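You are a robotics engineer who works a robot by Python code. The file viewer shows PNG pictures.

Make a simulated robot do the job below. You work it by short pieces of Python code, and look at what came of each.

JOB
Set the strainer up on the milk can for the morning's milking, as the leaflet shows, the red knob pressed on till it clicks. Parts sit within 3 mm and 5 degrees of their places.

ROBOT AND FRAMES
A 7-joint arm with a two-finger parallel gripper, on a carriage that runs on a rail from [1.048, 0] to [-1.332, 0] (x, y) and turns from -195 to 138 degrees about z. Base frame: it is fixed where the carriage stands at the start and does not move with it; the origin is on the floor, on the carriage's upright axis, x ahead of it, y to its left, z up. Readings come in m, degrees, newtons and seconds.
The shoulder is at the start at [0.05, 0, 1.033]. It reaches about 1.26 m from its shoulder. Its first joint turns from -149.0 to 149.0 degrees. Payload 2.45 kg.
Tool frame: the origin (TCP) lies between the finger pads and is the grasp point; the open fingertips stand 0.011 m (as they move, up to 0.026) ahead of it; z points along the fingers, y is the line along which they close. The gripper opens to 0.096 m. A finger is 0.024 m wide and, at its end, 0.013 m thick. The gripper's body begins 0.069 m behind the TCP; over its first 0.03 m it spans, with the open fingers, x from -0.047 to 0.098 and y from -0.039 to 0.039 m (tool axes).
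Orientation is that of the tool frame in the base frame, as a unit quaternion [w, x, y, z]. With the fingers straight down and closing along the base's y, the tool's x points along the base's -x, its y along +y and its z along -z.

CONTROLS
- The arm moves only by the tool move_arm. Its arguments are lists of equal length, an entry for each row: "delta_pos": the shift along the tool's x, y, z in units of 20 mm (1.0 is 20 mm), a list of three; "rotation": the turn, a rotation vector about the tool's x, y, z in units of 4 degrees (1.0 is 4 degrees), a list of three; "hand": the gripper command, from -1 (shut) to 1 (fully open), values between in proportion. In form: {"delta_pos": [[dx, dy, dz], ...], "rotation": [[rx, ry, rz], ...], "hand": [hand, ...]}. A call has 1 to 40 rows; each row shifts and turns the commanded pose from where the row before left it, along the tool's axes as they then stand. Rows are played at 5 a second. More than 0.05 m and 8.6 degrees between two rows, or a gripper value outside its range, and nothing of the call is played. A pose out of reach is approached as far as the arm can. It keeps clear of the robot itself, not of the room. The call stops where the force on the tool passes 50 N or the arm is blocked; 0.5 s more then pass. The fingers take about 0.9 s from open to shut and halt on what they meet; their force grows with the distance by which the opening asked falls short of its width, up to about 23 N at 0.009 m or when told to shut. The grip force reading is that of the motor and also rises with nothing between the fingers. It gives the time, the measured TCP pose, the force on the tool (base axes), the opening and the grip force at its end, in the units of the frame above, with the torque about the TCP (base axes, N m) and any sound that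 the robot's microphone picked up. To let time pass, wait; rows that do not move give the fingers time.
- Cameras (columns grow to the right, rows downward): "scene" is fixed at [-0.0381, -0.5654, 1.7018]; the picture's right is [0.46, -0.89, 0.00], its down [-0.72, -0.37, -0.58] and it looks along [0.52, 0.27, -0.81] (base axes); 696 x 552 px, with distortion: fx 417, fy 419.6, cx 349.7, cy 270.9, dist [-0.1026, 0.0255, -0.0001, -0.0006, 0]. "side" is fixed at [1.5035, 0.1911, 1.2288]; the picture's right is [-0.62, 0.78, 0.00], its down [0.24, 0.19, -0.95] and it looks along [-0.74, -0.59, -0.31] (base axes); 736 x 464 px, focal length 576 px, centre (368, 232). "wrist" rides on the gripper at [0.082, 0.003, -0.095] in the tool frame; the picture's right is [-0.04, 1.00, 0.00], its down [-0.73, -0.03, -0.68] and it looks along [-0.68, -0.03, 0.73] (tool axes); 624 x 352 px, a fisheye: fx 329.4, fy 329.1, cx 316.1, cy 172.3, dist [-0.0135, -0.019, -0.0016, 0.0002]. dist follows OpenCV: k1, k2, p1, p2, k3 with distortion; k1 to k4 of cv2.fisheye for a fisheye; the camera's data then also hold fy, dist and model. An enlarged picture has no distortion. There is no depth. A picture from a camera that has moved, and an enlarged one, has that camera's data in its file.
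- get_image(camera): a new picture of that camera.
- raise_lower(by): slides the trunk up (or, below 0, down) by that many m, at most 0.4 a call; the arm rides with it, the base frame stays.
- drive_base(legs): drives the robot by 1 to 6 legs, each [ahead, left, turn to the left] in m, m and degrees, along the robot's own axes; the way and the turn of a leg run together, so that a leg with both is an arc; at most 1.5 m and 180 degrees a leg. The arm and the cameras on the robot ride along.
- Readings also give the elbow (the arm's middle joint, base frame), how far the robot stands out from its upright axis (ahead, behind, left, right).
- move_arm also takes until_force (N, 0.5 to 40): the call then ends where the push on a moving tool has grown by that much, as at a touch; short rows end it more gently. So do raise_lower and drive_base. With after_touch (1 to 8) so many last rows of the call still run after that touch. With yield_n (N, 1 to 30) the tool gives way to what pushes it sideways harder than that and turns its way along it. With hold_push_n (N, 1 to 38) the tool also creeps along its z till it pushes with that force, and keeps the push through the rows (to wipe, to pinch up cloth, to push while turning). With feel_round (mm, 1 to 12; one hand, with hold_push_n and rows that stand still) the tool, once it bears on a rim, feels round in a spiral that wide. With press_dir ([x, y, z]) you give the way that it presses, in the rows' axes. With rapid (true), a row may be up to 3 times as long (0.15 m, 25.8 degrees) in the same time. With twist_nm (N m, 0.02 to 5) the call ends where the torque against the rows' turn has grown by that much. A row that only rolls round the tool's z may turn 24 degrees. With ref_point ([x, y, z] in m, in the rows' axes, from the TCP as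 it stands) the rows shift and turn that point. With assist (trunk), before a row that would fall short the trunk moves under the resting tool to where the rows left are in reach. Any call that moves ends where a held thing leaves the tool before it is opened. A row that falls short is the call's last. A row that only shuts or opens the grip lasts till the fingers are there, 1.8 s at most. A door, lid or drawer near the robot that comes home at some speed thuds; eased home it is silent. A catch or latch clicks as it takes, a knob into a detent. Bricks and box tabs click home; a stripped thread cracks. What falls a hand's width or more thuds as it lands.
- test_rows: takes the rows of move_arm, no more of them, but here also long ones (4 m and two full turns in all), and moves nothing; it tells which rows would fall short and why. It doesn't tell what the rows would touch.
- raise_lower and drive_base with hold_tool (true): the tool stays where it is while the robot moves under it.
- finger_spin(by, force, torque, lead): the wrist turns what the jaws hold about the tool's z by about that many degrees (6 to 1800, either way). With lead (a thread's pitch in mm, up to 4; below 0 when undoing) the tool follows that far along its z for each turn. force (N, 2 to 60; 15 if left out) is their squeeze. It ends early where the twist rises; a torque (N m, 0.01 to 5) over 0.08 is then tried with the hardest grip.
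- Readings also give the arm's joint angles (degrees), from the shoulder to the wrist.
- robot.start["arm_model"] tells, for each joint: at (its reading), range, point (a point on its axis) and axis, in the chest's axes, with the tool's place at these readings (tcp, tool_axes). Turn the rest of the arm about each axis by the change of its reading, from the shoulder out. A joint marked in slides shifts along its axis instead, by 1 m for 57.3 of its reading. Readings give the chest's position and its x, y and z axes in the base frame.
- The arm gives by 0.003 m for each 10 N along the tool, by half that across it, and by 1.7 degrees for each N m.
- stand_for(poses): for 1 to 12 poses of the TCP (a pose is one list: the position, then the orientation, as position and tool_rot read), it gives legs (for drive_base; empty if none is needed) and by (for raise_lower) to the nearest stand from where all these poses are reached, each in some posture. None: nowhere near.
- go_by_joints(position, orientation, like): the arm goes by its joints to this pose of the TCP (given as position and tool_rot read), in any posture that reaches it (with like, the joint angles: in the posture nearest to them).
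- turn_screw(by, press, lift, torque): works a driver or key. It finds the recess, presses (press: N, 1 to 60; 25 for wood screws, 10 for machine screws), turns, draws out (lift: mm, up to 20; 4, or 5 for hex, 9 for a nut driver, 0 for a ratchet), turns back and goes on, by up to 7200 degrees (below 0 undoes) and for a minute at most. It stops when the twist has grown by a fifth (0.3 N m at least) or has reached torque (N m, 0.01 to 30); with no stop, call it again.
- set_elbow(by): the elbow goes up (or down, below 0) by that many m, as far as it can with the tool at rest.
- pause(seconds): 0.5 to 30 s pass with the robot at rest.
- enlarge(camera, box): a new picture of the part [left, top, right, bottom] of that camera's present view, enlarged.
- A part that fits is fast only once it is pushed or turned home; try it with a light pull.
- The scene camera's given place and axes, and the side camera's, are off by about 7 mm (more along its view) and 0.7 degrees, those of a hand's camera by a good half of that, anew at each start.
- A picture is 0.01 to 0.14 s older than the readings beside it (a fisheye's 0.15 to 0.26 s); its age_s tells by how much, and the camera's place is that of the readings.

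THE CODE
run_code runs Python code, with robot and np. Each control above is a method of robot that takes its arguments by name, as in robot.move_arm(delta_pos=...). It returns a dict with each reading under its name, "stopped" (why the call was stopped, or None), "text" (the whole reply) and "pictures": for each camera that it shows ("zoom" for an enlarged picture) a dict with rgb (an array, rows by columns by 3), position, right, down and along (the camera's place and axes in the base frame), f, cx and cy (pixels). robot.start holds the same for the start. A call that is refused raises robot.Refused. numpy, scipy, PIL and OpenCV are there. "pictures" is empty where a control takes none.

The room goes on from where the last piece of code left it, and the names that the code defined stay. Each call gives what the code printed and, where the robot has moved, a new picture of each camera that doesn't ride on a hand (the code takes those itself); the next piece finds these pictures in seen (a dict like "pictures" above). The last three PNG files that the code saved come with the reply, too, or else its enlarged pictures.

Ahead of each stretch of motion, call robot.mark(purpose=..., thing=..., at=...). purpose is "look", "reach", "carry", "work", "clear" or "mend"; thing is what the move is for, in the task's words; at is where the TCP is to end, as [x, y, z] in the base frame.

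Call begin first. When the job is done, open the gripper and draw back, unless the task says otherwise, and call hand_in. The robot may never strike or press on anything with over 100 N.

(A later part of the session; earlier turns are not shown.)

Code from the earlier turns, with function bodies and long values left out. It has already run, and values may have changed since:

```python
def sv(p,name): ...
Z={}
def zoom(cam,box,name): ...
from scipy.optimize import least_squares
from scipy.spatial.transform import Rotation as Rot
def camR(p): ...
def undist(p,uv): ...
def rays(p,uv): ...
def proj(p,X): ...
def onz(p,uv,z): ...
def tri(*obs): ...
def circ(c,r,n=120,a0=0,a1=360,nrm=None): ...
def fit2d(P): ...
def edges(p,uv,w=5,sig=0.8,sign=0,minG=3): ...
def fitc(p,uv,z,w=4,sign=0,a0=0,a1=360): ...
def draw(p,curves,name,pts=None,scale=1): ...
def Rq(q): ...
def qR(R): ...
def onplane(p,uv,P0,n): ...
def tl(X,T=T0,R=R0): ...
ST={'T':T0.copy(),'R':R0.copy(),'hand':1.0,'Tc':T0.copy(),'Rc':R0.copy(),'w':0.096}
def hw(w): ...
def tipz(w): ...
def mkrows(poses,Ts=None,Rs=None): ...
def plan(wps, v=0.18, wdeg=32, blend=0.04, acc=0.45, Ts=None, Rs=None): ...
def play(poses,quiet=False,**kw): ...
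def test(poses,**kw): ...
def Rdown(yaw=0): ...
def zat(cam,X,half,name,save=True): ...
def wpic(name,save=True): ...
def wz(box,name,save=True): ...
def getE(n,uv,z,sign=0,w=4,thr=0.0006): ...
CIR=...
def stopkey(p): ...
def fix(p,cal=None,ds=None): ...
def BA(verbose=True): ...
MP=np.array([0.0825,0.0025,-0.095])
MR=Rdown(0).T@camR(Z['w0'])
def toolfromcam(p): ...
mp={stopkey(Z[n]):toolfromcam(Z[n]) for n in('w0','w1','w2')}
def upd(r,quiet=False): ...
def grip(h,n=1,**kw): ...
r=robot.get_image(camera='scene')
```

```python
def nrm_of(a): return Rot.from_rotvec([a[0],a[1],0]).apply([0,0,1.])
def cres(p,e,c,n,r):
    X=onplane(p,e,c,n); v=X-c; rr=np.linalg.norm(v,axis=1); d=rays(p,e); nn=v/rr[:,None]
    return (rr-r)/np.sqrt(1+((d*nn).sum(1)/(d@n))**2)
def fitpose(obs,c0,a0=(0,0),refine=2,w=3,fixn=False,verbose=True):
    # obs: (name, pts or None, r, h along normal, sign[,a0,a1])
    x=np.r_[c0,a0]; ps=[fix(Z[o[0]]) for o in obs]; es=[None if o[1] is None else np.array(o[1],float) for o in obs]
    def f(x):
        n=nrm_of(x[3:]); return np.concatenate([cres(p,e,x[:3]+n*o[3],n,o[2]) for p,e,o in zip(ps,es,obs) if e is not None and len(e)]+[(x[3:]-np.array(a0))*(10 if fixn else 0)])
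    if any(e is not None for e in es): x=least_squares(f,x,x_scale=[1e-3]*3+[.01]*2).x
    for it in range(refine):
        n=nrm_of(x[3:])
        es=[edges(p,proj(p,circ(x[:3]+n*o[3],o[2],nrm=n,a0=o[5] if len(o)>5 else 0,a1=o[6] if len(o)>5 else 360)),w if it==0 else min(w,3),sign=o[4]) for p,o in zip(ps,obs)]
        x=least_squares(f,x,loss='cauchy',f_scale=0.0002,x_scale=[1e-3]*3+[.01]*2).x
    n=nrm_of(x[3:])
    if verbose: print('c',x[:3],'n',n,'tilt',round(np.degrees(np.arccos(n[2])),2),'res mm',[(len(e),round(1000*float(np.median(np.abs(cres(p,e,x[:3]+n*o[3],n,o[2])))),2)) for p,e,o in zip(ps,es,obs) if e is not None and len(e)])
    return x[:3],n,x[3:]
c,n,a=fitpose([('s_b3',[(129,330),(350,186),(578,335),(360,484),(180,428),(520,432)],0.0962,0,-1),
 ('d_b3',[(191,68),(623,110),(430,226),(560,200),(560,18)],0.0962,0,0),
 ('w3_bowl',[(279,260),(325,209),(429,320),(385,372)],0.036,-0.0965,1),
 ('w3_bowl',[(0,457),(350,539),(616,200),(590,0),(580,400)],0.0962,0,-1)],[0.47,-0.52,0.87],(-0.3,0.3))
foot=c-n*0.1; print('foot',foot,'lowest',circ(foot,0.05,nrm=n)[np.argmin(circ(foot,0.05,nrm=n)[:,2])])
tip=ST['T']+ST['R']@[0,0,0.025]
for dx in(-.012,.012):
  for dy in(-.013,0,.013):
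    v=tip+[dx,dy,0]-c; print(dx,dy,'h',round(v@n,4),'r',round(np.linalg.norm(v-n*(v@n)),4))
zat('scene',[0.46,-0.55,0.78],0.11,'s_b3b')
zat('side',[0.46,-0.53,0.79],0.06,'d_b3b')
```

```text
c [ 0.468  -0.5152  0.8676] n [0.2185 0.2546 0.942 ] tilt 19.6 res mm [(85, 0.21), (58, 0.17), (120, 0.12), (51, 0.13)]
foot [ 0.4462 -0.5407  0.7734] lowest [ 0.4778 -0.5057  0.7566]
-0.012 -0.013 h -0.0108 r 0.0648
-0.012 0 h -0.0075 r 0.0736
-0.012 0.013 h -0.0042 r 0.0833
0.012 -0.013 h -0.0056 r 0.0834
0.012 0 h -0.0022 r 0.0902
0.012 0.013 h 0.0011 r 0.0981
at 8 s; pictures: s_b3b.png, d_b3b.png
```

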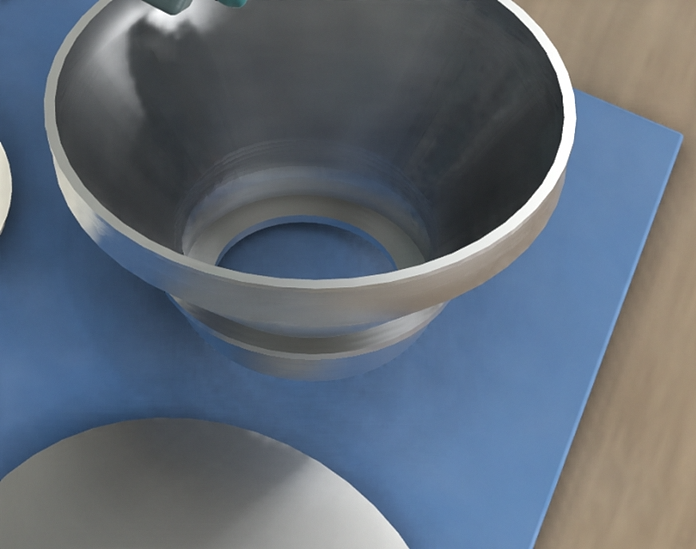

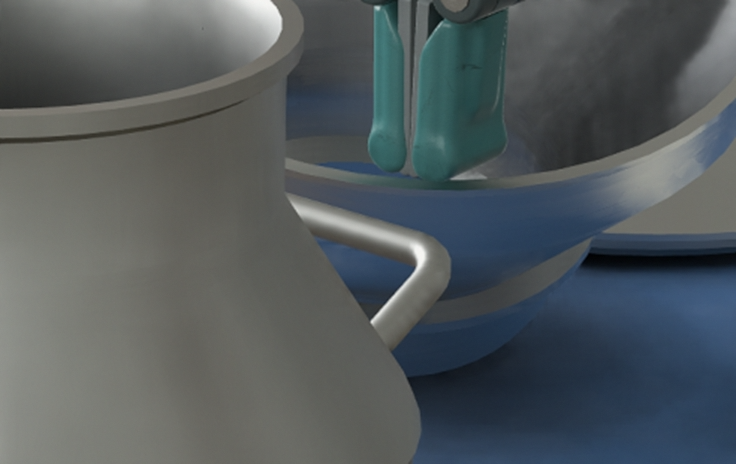

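```python
piv=np.array([0.4778,-0.5057,0.7566]); ax=np.cross([0,0,1],n); ax/=np.linalg.norm(ax)
cp=tip+[0.012,0.008,0]
robot.mark(purpose='mend',thing='strainer bowl',at=[0.446,-0.452,0.91])
wps=[]
for ang in (4,8,12,16,19.6,22):
    d=Rot.from_rotvec(-ax*np.radians(ang)).apply(cp-piv)+piv-cp
    wps.append((ST['Tc']+d,None,None))
wps.append((wps[-1][0]+[-0.002,0,0.008],None,None))
print([w[0] for w in wps])
r=play(plan(wps,v=0.022,blend=0.004))
zat('scene',[0.45,-0.53,0.83],0.13,'s_b4')
zat('side',[0.47,-0.52,0.83],0.09,'d_b4')
```

```text
[array([ 0.5208, -0.4721,  0.867 ]), array([ 0.5168, -0.4767,  0.8717]), array([ 0.5127, -0.4816,  0.8758]), array([ 0.5084, -0.4866,  0.8796]), array([ 0.5044, -0.4913,  0.8825]), array([ 0.5016, -0.4945,  0.8843]), array([ 0.4996, -0.4945,  0.8923])]
clock: 10.8|position: [0.4991, -0.4929, 0.8908]|contact_force: [0.2, 0.1, 0.7]|moment: [-0.01, -0.01, 0.0]|gripper_width: 0.0001|gripper_force: 17.6|joint angles: [47.7, 96.4, 6.1, 6.1, 0.1, -96.2, -47.8]|chest position: [-0.0015, 0.0003, 1.0329] | T [ 0.4999 -0.4928  0.8911]
  meas-cmd mm [ 0.305   1.6839 -1.1808] deg [-0.089  -0.067   0.0371]
at 11 s; pictures: scene, side, s_b4.png, d_b4.png
```

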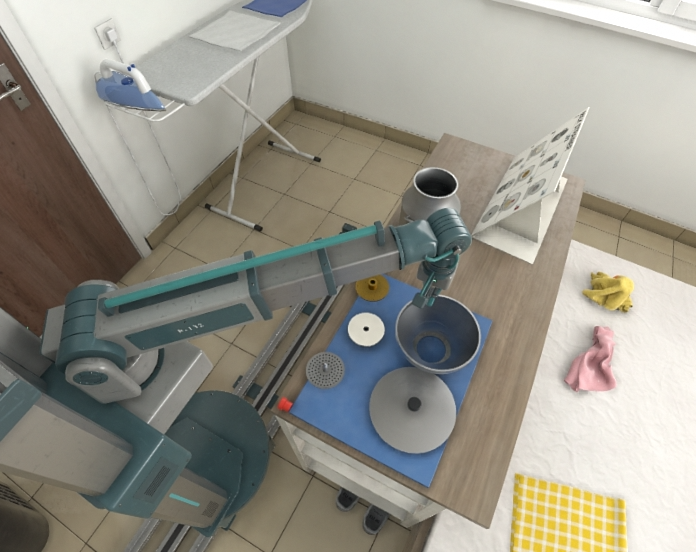

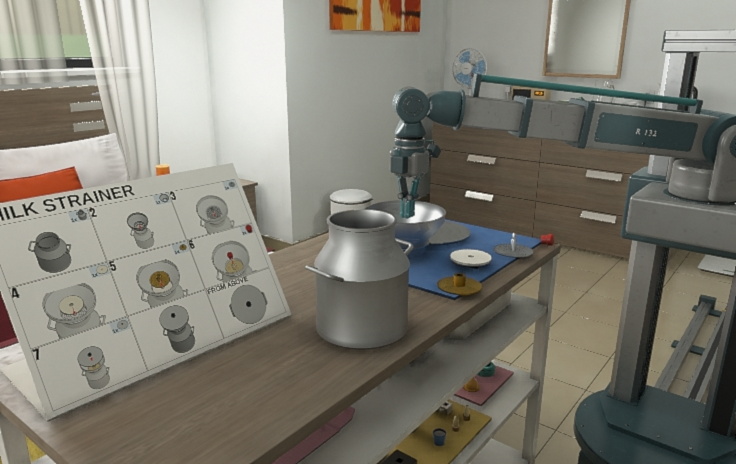

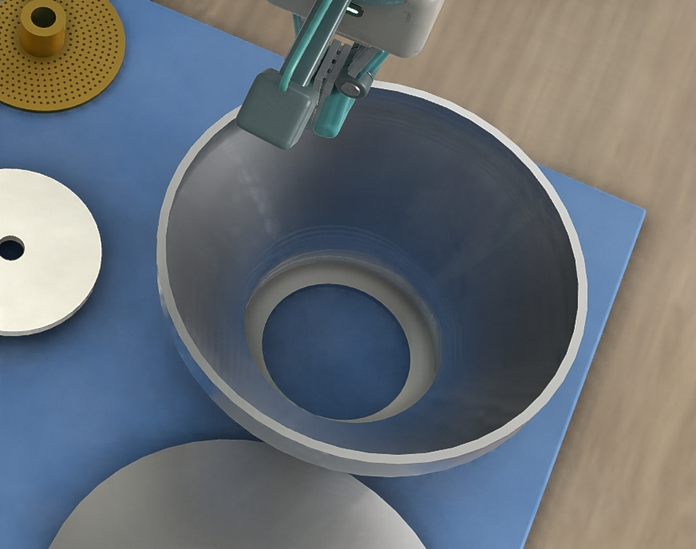

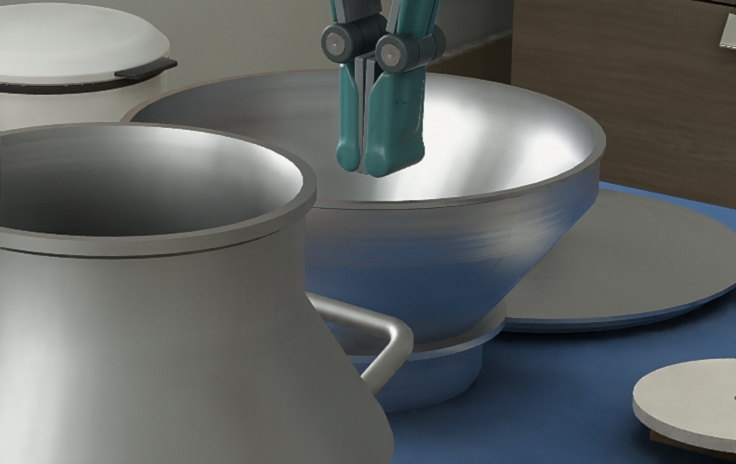

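```python
c,n,a=fitpose([('s_b4',[(157,250),(400,85),(588,295),(380,463),(215,392),(520,420)],0.0962,0,-1),
 ('d_b4',[(121,120),(606,142),(380,209),(520,191),(330,70),(200,86)],0.0962,0,0),
 ('s_b4',[(262,345),(330,284),(410,360),(345,421)],0.036,-0.0965,1)],[0.445,-0.544,0.857])
bowl_c=c.copy()
q=zat('side',c+[-0.04,0.05,-0.05],0.06,'d_b4b')
q=wz([0,0,460,260],'w4_bowl')
```

```text
c [ 0.4412 -0.5424  0.8577] n [0.     0.0005 1.    ] tilt 0.03 res mm [(109, 0.07), (70, 0.07), (120, 0.01)]
at 11 s; pictures: d_b4b.png, w4_bowl.png
```

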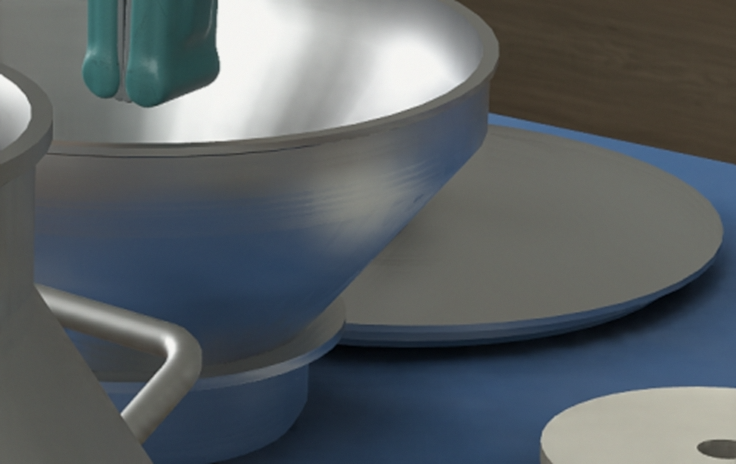

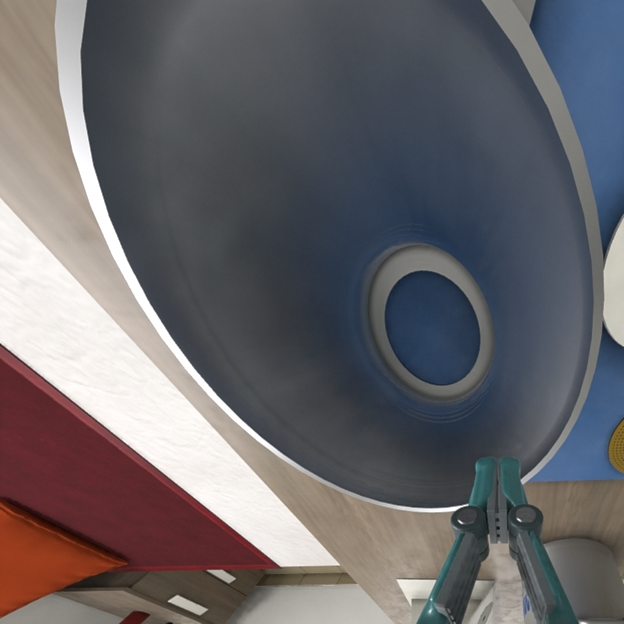

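```python
p=fix(Z['d_b4b']); nn=c-p['position']; nn[2]=0; nn/=np.linalg.norm(nn)
X=onplane(p,[(499,47),(490,82),(487,128),(480,146),(400,232),(335,300),(346,315),(309,370),(308,392)],c,nn)
print(np.c_[np.hypot(*(X[:,:2]-c[:2]).T),X[:,2]-c[2]])
def rz(p,uvs,c):
    s=least_squares(lambda x:cres(p,np.array(uvs,float),np.r_[c[:2],x[1]],np.array([0,0,1.]),x[0]),[0.06,c[2]-0.06]); return s.x[0],s.x[1]-c[2],np.abs(s.fun).max()
print('collar top',rz(p,[(346,311),(330,340),(290,360),(240,373),(200,379),(120,384)],c))
print('foot',rz(p,[(308,392),(290,430),(260,448),(220,461)],c))
ps=fix(Z['s_bowlin']); c0=np.array([0.5237,-0.5613,0.8573])
print('ledge outer',rz(ps,[(160,205),(220,165),(290,153),(380,171),(460,225),(510,300),(526,380)],c0))
print('neck top inner',rz(ps,[(128,250),(140,325),(183,393),(370,473),(450,460),(510,418)],c0))
draw(p,[circ(c+[0,0,-0.020],0.0945),circ(c+[0,0,-0.025],0.0945),circ(c+[0,0,-0.1],0.051)],'a.png')
```

```text
[[ 0.0966 -0.0011]
 [ 0.0948 -0.0104]
 [ 0.0945 -0.0227]
 [ 0.0929 -0.0275]
 [ 0.0734 -0.0512]
 [ 0.0574 -0.0701]
 [ 0.0604 -0.0741]
 [ 0.0513 -0.0895]
 [ 0.0512 -0.0956]]
collar top (np.float64(0.060306643543611926), np.float64(-0.07266118615441408), np.float64(0.00021073338328731414))
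foot (np.float64(0.051855472465856686), np.float64(-0.09830799846276139), np.float64(0.0006481163648067871))
ledge outer (np.float64(0.04740203977530507), np.float64(-0.0967452967702449), np.float64(0.0010157504357732846))
neck top inner (np.float64(0.0477585760991514), np.float64(-0.0726640234316519), np.float64(0.0006221262717759703))
at 11 s; pictures: a.png
```

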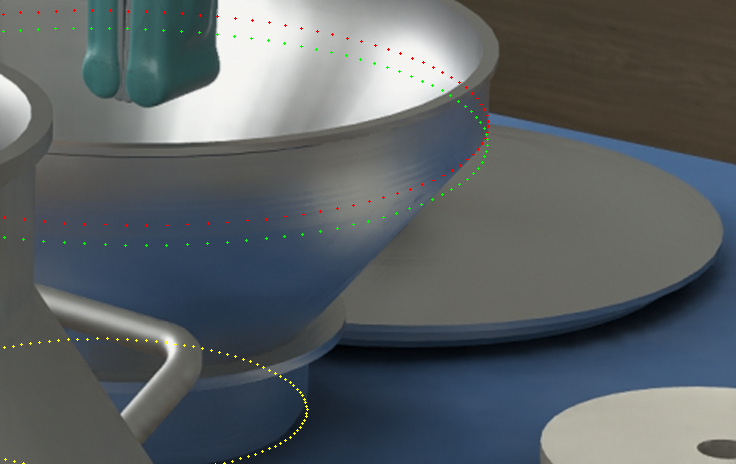

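```python
ST['Tc']=ST['Tc']+[0,0.0012,0]; ST['Rc']=Rot.from_euler('x',0.1,degrees=True).as_matrix()@ST['Rc']
G=np.array([c[0],c[1]+0.0935,0.8645])
robot.mark(purpose='reach',thing='strainer bowl',at=G.tolist())
r=play(plan([([0.47,-0.468,0.903],Rdown(),hw(0.025)),(G+[0,0,0.032],Rdown(),hw(0.03))],v=0.08))
def chkbowl(tag):
    zat('scene',[0.45,-0.53,0.83],0.13,'s_'+tag); zat('side',[0.45,-0.5,0.83],0.08,'d_'+tag)
    return fitpose([('s_'+tag,None,0.0962,0,-1),('d_'+tag,None,0.0962,0,0),('s_'+tag,None,0.036,-0.0965,1)],bowl_c)
c2,n2,a2=chkbowl('b5')
d=np.abs(Z['s_b5']['rgb'][300:,300:].astype(float)-Z['s_b4']['rgb'][300:,300:]).mean(); print('diff',d)
if np.linalg.norm(c2-bowl_c)<0.001 and d<8:
    err=ST['T']-ST['Tc']
    r=play(plan([(G-err*[1,1,0],None,None)],v=0.05),until_force=4)
    c2,n2,a2=chkbowl('b5')
wpic('w5')
```

```text
clock: 12.4|position: [0.4426, -0.4493, 0.8961]|contact_force: [-0.2, -0.2, 0.3]|moment: [0.02, -0.03, 0.0]|gripper_width: 0.03|gripper_force: 0.1|joint angles: [48.9, 97.6, 4.0, 4.0, 0.1, -97.3, -48.9]|chest position: [-0.0015, 0.0003, 1.0329] | T [ 0.4426 -0.4473  0.8964]
  meas-cmd mm [ 1.3662  1.5571 -0.0822] deg [-0.1376 -0.2852  0.1503]
c [ 0.4412 -0.5424  0.8577] n [-0.0002  0.0002  1.    ] tilt 0.02 res mm [(114, 0.01), (60, 0.09), (120, 0.01)]
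diff 1.544125998945276
clock: 14.1|position: [0.44, -0.4502, 0.8644]|contact_force: [-0.6, 0.5, 0.7]|moment: [0.02, -0.03, -0.03]|gripper_width: 0.03|gripper_force: 0.0|joint angles: [49.2, 94.6, 3.9, 3.9, 0.1, -94.4, -49.2]|chest position: [-0.0015, 0.0003, 1.0329] | T [ 0.4408 -0.4489  0.8646]
  meas-cmd mm [0.9527 1.5451 0.0724] deg [-0.0164 -0.1191  0.0329]
c [ 0.4412 -0.5424  0.8577] n [-0.0001  0.0002  1.    ] tilt 0.01 res mm [(108, 0.01), (62, 0.08), (120, 0.01)]
at 14 s; pictures: scene, side, s_b5.png, d_b5.png, w5.png
```

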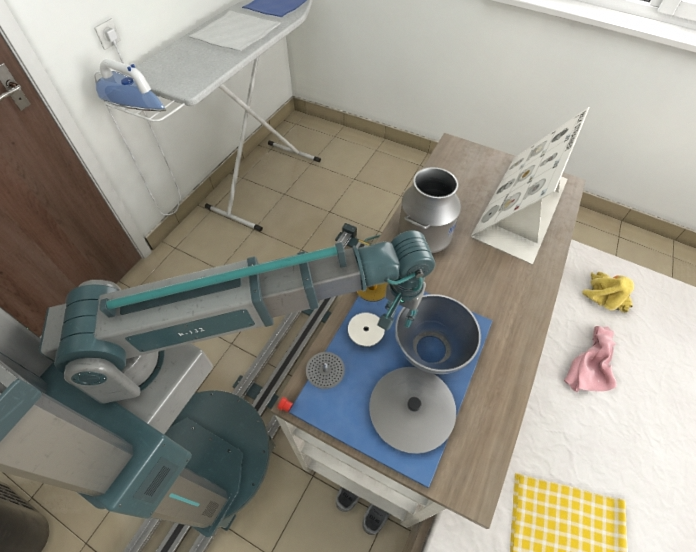

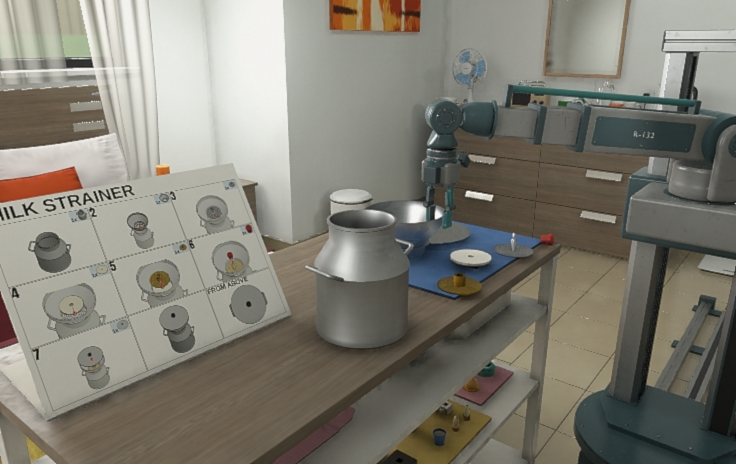

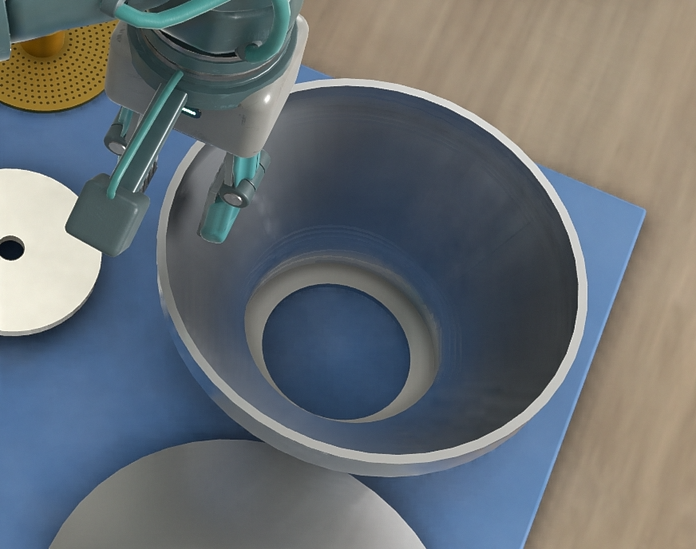

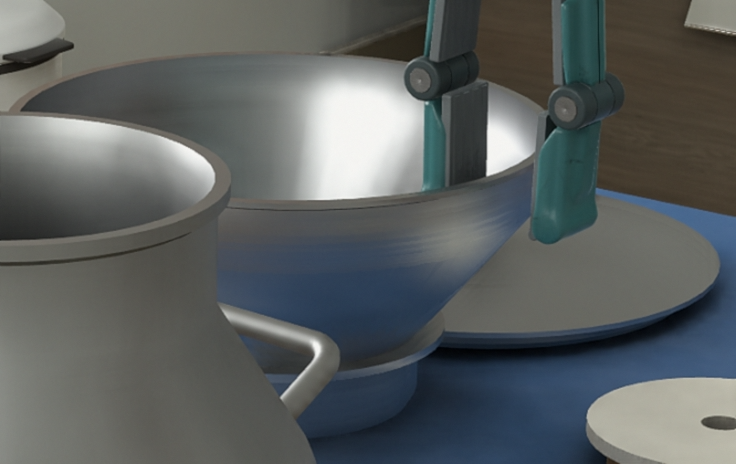

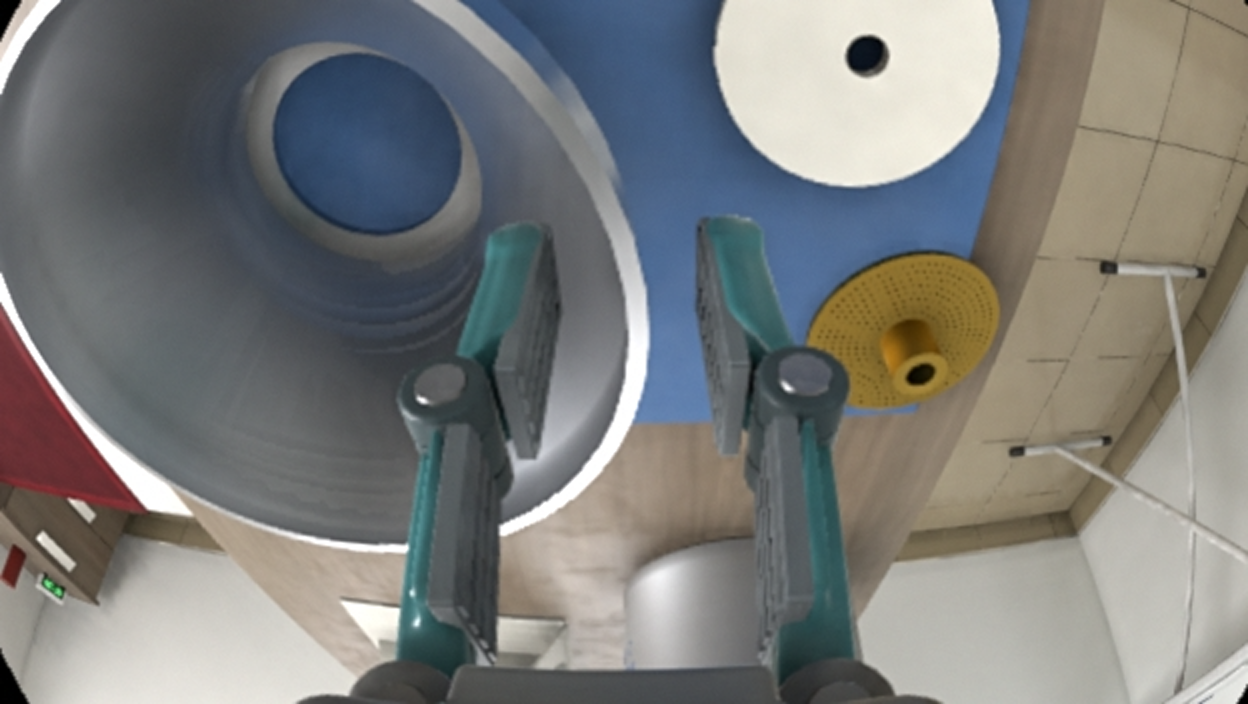

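```python
wz([345,0,515,105],'w5_filter',False); wz([395,115,510,215],'w5_brass',False); wz([110,10,260,140],'w5_neck',False); wz([185,95,440,240],'w5_fin',False)
r=play([(ST['Tc'],ST['Rc'],hw(0.016)),(ST['Tc'],ST['Rc'],-1)])
c2,n2,a2=chkbowl('b6'); wpic('w6')
```

```text
clock: 15.0|position: [0.44, -0.4505, 0.8647]|contact_force: [-0.6, 0.4, 0.7]|mean force: [0.08, -0.04, 0.34]|moment: [-0.32, 0.0, 0.03]|gripper_width: 0.0025|gripper_force: 19.9|joint angles: [49.1, 94.7, 3.9, 3.9, -0.2, -94.2, -49.2]|chest position: [-0.0015, 0.0003, 1.0329] | T [ 0.4405 -0.4506  0.8658]
  meas-cmd mm [ 0.6782 -0.2157  1.3084] deg [-0.5789 -0.1933  0.0816]
c [ 0.4392 -0.543   0.8578] n [-0.0003 -0.004   1.    ] tilt 0.23 res mm [(89, 0.08), (55, 0.15), (120, 0.04)]
at 15 s; pictures: scene, side, s_b6.png, d_b6.png, w6.png
```

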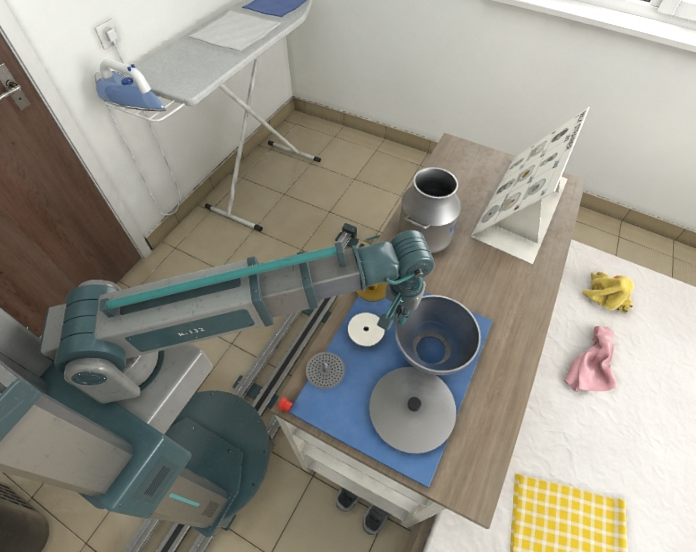

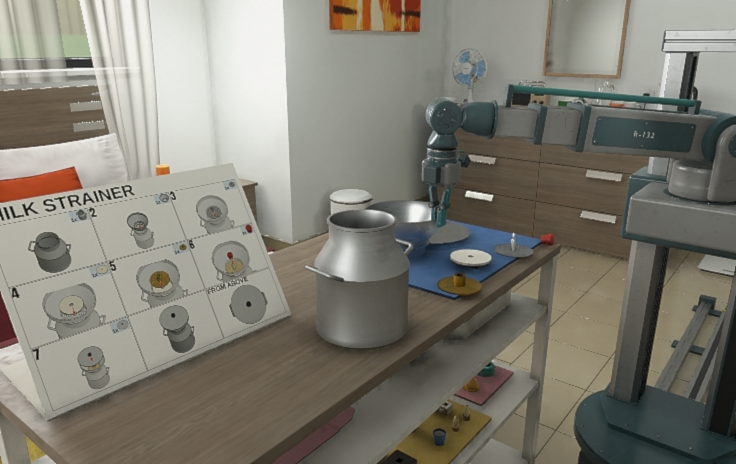

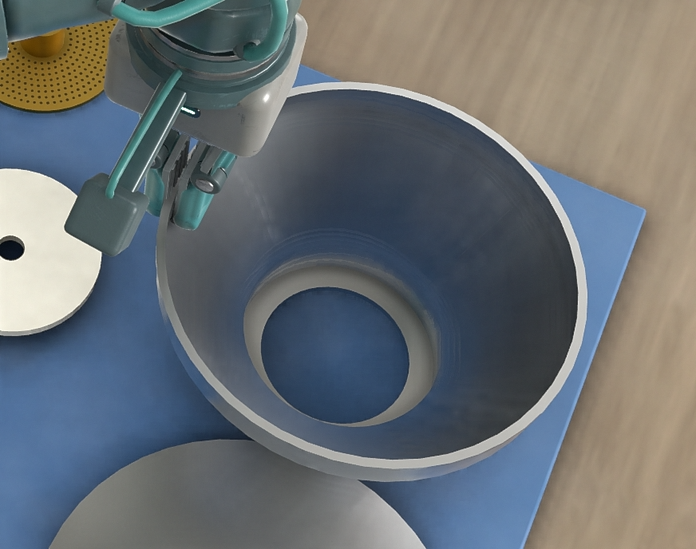

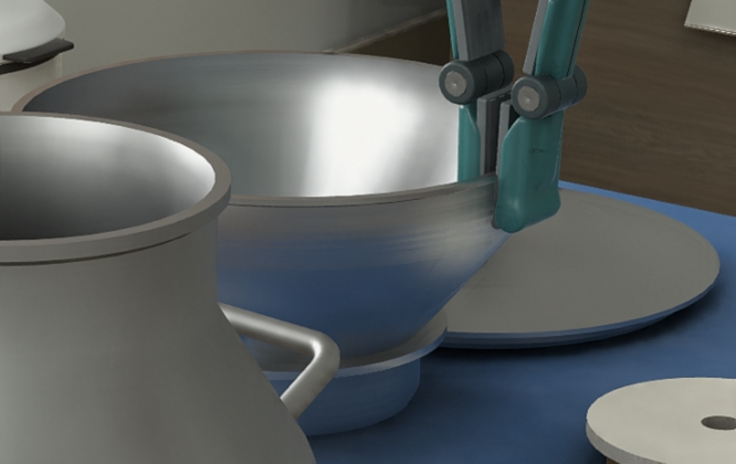

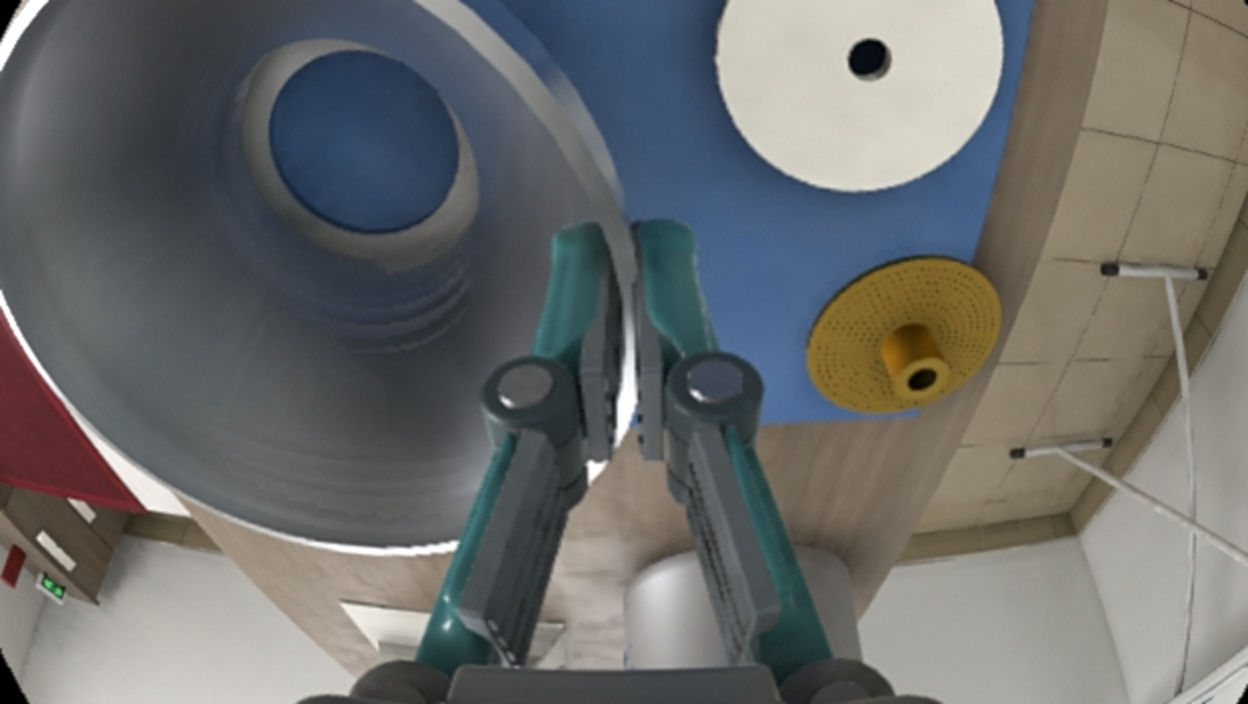

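```python
robot.mark(purpose='carry',thing='strainer bowl',at=[0.7896,-0.2955,1.033])
r=play(plan([(ST['Tc']+[0.005,0,0.08],None,None)],v=0.08,acc=0.2))
zat('scene',ST['T']+[0,-0.09,-0.04],0.13,'s_b7'); zat('side',ST['T']+[0,-0.09,-0.04],0.09,'d_b7'); wz([110,10,280,150],'w7_neck')
```

```text
clock: 17.1|position: [0.4446, -0.4503, 0.9428]|contact_force: [0.5, -0.2, -1.8]|moment: [0.2, -0.01, -0.01]|gripper_width: 0.0018|gripper_force: 19.8|joint angles: [48.9, 102.0, 4.4, 4.4, 0.3, -102.1, -48.9]|chest position: [-0.0014, 0.0002, 1.0329] | T [ 0.4447 -0.4497  0.9435]
  meas-cmd mm [-0.1584  0.7256 -1.0357] deg [ 0.254  -0.0515  0.0554]
at 17 s; pictures: scene, side, s_b7.png, d_b7.png, w7_neck.png
```

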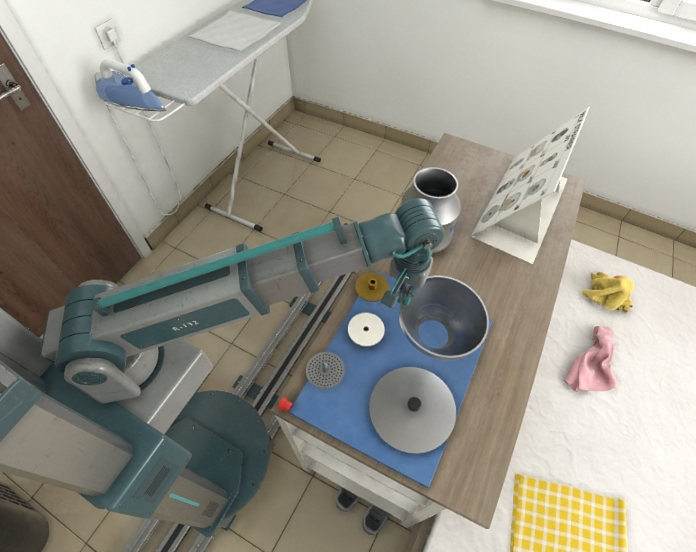

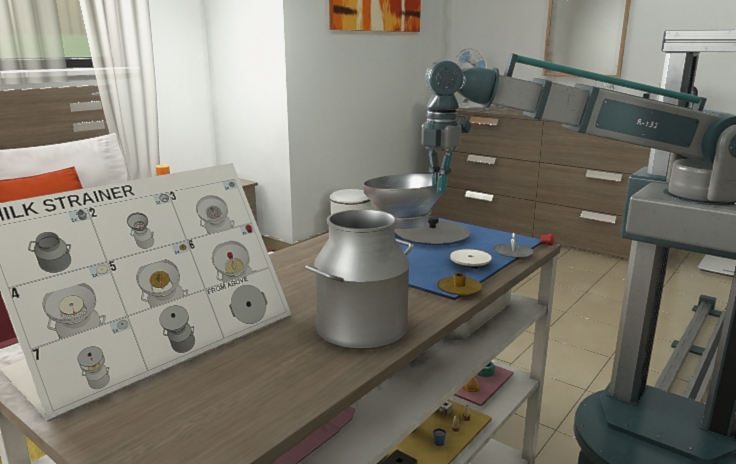

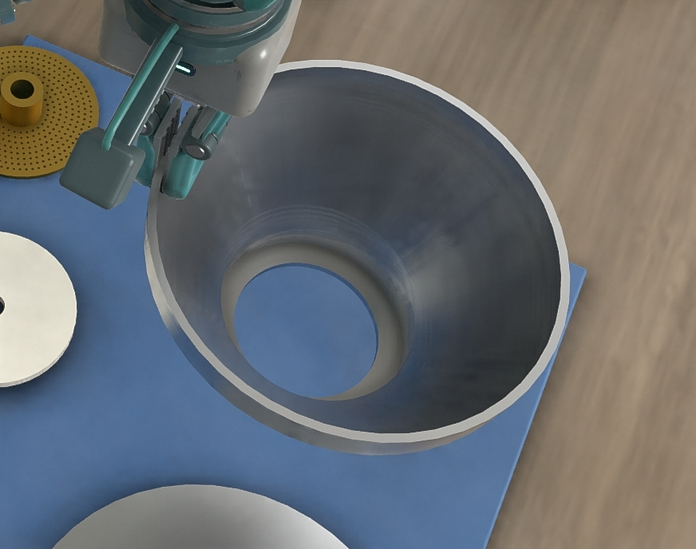

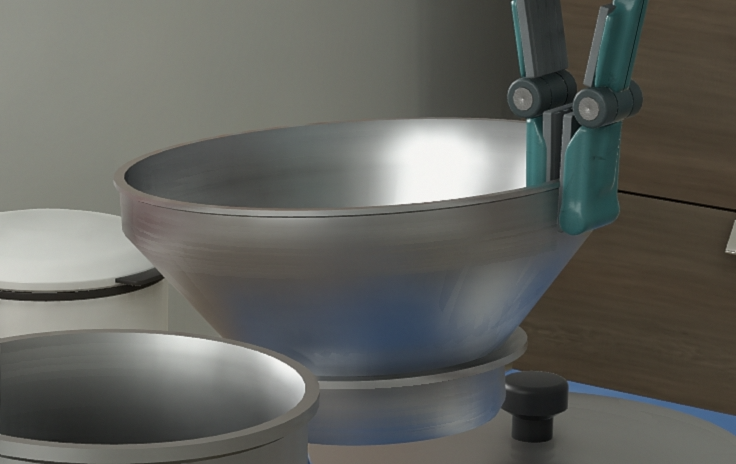

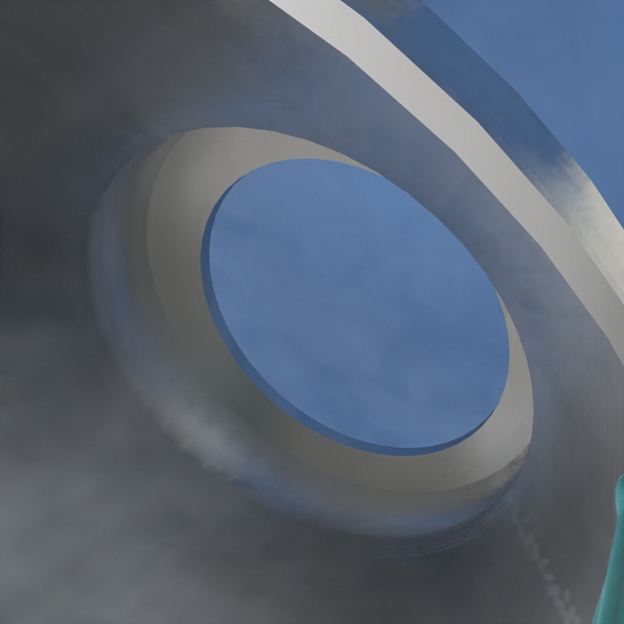

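```python
c,n,a=fitpose([('s_b7',[(146,230),(330,59),(570,280),(390,443),(200,362),(520,395)],0.0962,0,-1),
 ('d_b7',[(114,178),(320,210),(430,118),(220,135),(500,196)],0.0962,0,0),
 ('s_b7',[(234,320),(298,263),(378,340),(340,396)],0.036,-0.0965,0),
 ('w7_neck',[(201,255),(305,158),(509,355),(405,456),(260,392)],0.036,-0.0965,0)],ST['T']+[0,-0.09,-0.01])
cT=ST['R'].T@(c-ST['T']); nT=ST['R'].T@n; print(cT,nT)
zat('scene',[0.7896,-0.3888,0.95],0.09,'s_can2'); zat('side',[0.7896,-0.3888,0.95],0.05,'d_can2')
cc,_,_=fitpose([('s_can2',None,0.0581,0,-1),('s_can2',None,0.0539,0,1),('d_can2',None,0.0539,0,0)],[0.7896,-0.3888,0.9501],fixn=True)
def align(nv):
    ax=np.cross(nv,[0,0,1.]); s=np.linalg.norm(ax)
    return Rot.from_rotvec(ax/s*np.arctan2(s,nv[2])).as_matrix() if s>1e-9 else np.eye(3)
Rb=align(n)@ST['R']; can=np.array([0.7896,-0.3888,0.9501])
Tb=can+[0,0,0.0757]-Rb@cT; print(Tb)
Rbc=Rb@ST['R'].T@ST['Rc']
pl=plan([([0.50,-0.42,1.085],None,None),(Tb+[-0.03,-0.013,0.065],Rbc,None),(Tb+[0,0,0.065],None,None),(Tb+[0,0,0.04],None,None)],v=0.14,acc=0.25,blend=0.06); test(pl)
```

```text
c [ 0.4435 -0.5427  0.9292] n [-0.0017 -0.087   0.9962] tilt 4.99 res mm [(96, 0.06), (71, 0.4), (108, 0.09), (33, 0.32)]
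[ 0.0013 -0.0931  0.0139] [ 0.0009 -0.0825 -0.9966]
c [ 0.7895 -0.3889  0.9501] n [0. 0. 1.] tilt 0.0 res mm [(120, 0.0), (109, 0.08), (117, 0.05)]
[ 0.7908 -0.2949  1.032 ]
21 rows: every row is in reach
at 17 s; pictures: scene, side, s_can2.png, d_can2.png
```

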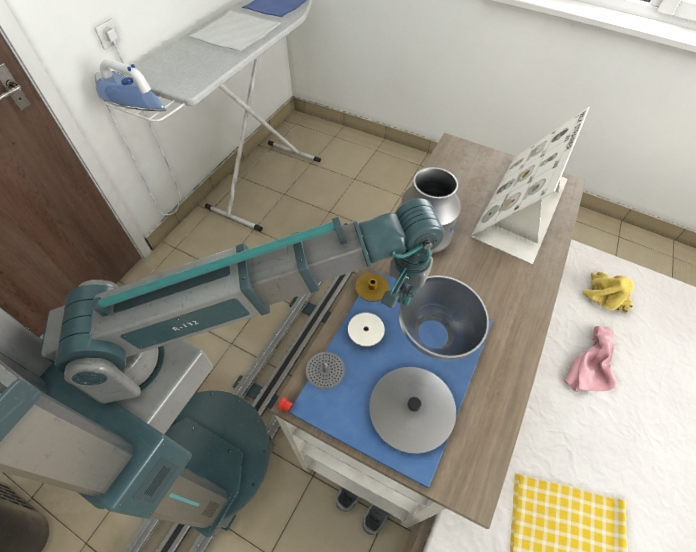

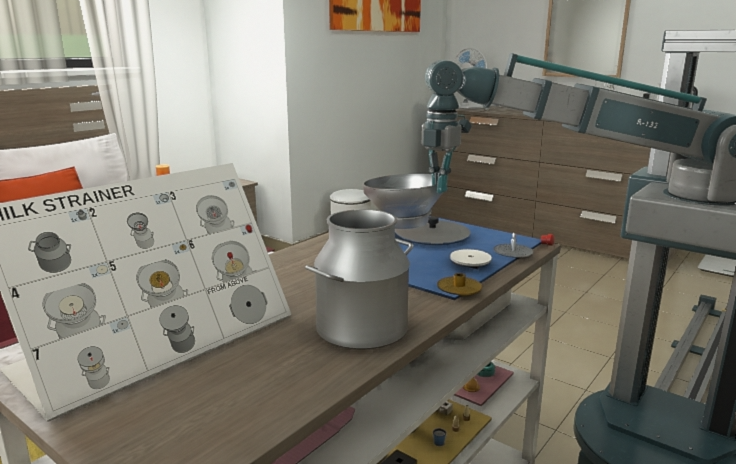

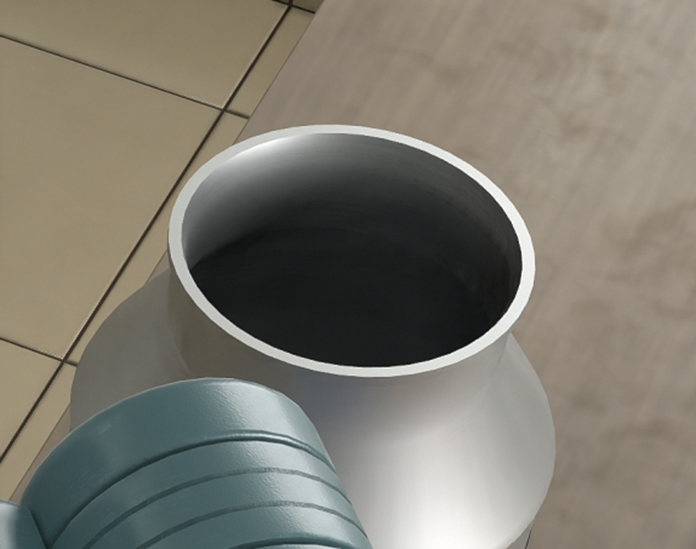

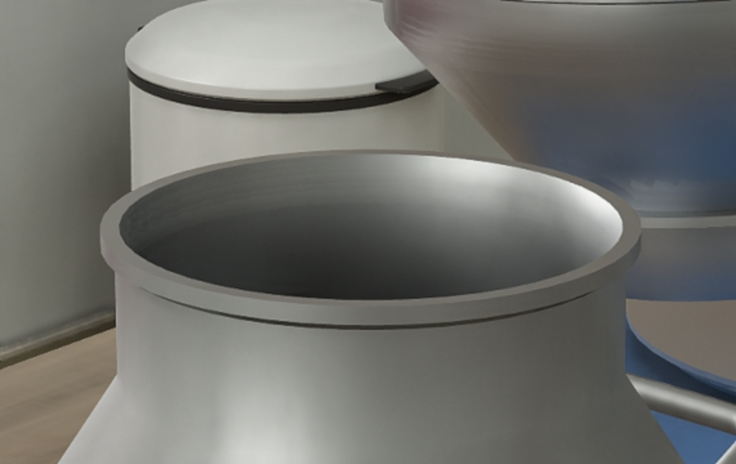

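```python
r=play(plan([([0.52,-0.415,1.08],None,None),(Tb+[0,0,0.07],Rbc,None),(Tb+[0,0,0.036],None,None)],v=0.14,acc=0.25,blend=0.06))
zat('scene',can+[0,0,0.06],0.13,'s_b8'); zat('side',can+[0,0,0.05],0.085,'d_b8'); wz([110,10,280,150],'w8_neck')
cg=ST['T']+ST['R']@cT; ng=ST['R']@nT; print('pred',cg,ng)
c,n,a=fitpose([('s_b8',None,0.0962,0,-1),('s_b8',None,0.0921,0,1),('d_b8',None,0.0962,0,0),('w8_neck',None,0.036,-0.0965,0)],cg,(-ng[1],ng[0]),w=6,refine=3)
print('foot',c-n*0.0995)
```

```text
clock: 21.7|position: [0.7905, -0.2943, 1.0666]|contact_force: [0.7, 0.3, -2.3]|moment: [0.22, -0.01, 0.03]|gripper_width: 0.0018|gripper_force: 19.8|joint angles: [20.4, 107.5, 10.6, 10.6, -4.8, -105.9, -21.7]|chest position: [-0.0013, 0.0003, 1.0329] | T [ 0.7904 -0.2931  1.0667]
  meas-cmd mm [-0.3799  1.7999 -1.214 ] deg [ 0.1373  0.1164 -0.1175]
pred [ 0.7889 -0.387   1.0608] [0.0029 0.002  1.    ]
c [ 0.791  -0.388   1.0614] n [0.0063 0.0018 1.    ] tilt 0.38 res mm [(110, 0.1), (113, 0.1), (66, 0.17), (32, 0.3)]
foot [ 0.7904 -0.3881  0.9619]
at 22 s; pictures: scene, side, s_b8.png, d_b8.png, w8_neck.png
```

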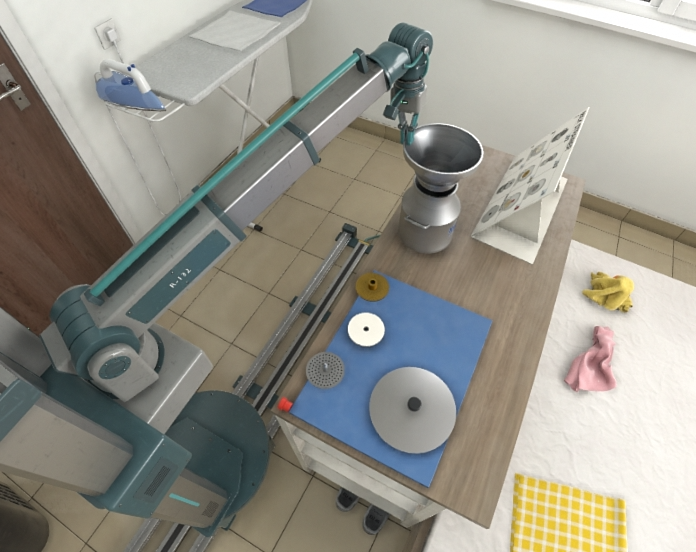

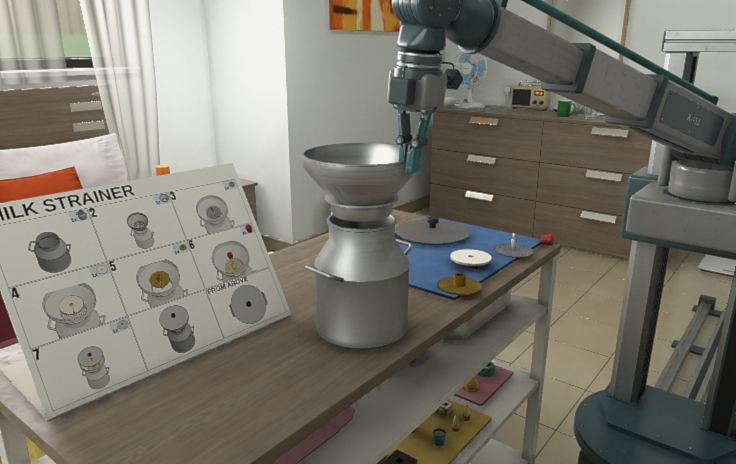

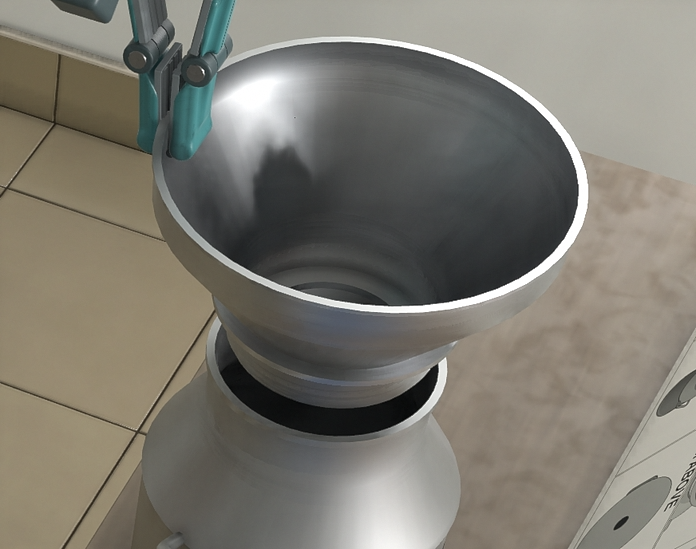

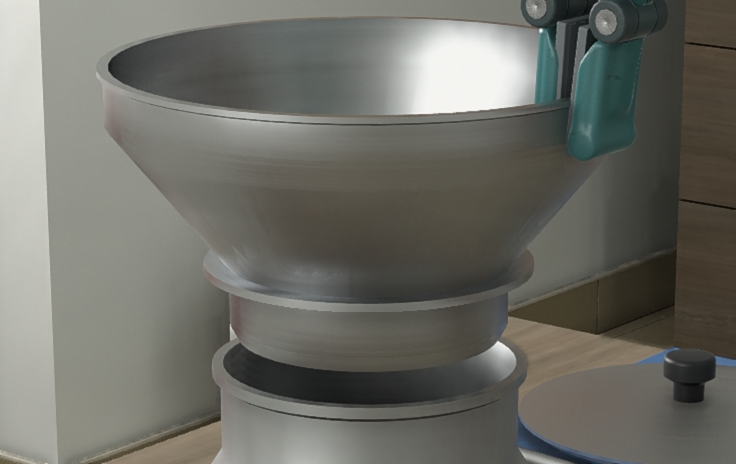

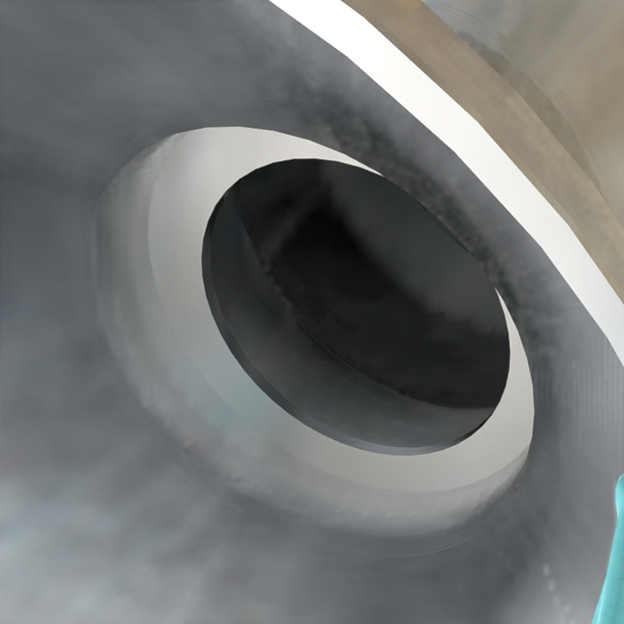

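```python
t0=ST['Tc']+[-0.0008,-0.0007,0]
r=play(plan([(t0+[0,0,-0.006],None,None),(t0+[0,0,-0.038],None,None)],v=0.02,blend=0.003),until_force=2.5)
zat('scene',can+[0,0,0.06],0.13,'s_b9'); zat('side',can+[0,0,0.03],0.085,'d_b9')
cg=ST['T']+ST['R']@cT+[0.002,-0.001,0]; ng=ST['R']@nT; print('pred',cg,ng)
c,n,a=fitpose([('s_b9',None,0.0962,0,-1),('s_b9',None,0.0921,0,1),('d_b9',None,0.0962,0,0)],cg,(-ng[1],ng[0]),w=6,refine=3)
```

```text
clock: 24.5|position: [0.7906, -0.2962, 1.0315]|contact_force: [0.4, 0.0, -2.3]|moment: [0.23, -0.02, -0.03]|gripper_width: 0.0018|gripper_force: 19.7|joint angles: [20.5, 105.2, 10.3, 10.3, -4.8, -103.5, -21.6]|chest position: [-0.0014, 0.0002, 1.0328]|stopped in row 10: the force on the tool changed by as much as was asked; the commanded pose now lies on the row's line, as far along as the tool got | T [ 0.7915 -0.2951  1.0323]
STOPPED stopped in row 10: the force on the tool changed by as much as was asked; the commanded pose now lies on the row's line, as far along as the tool got
  meas-cmd mm [0. 0. 0.] deg [0. 0. 0.]
pred [ 0.7922 -0.39    1.0264] [0.0016 0.003  1.    ]
c [ 0.7904 -0.3897  1.0259] n [0.0055 0.0055 1.    ] tilt 0.45 res mm [(111, 0.0), (114, 0.11), (72, 0.16)]
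at 25 s; pictures: scene, side, s_b9.png, d_b9.png
```

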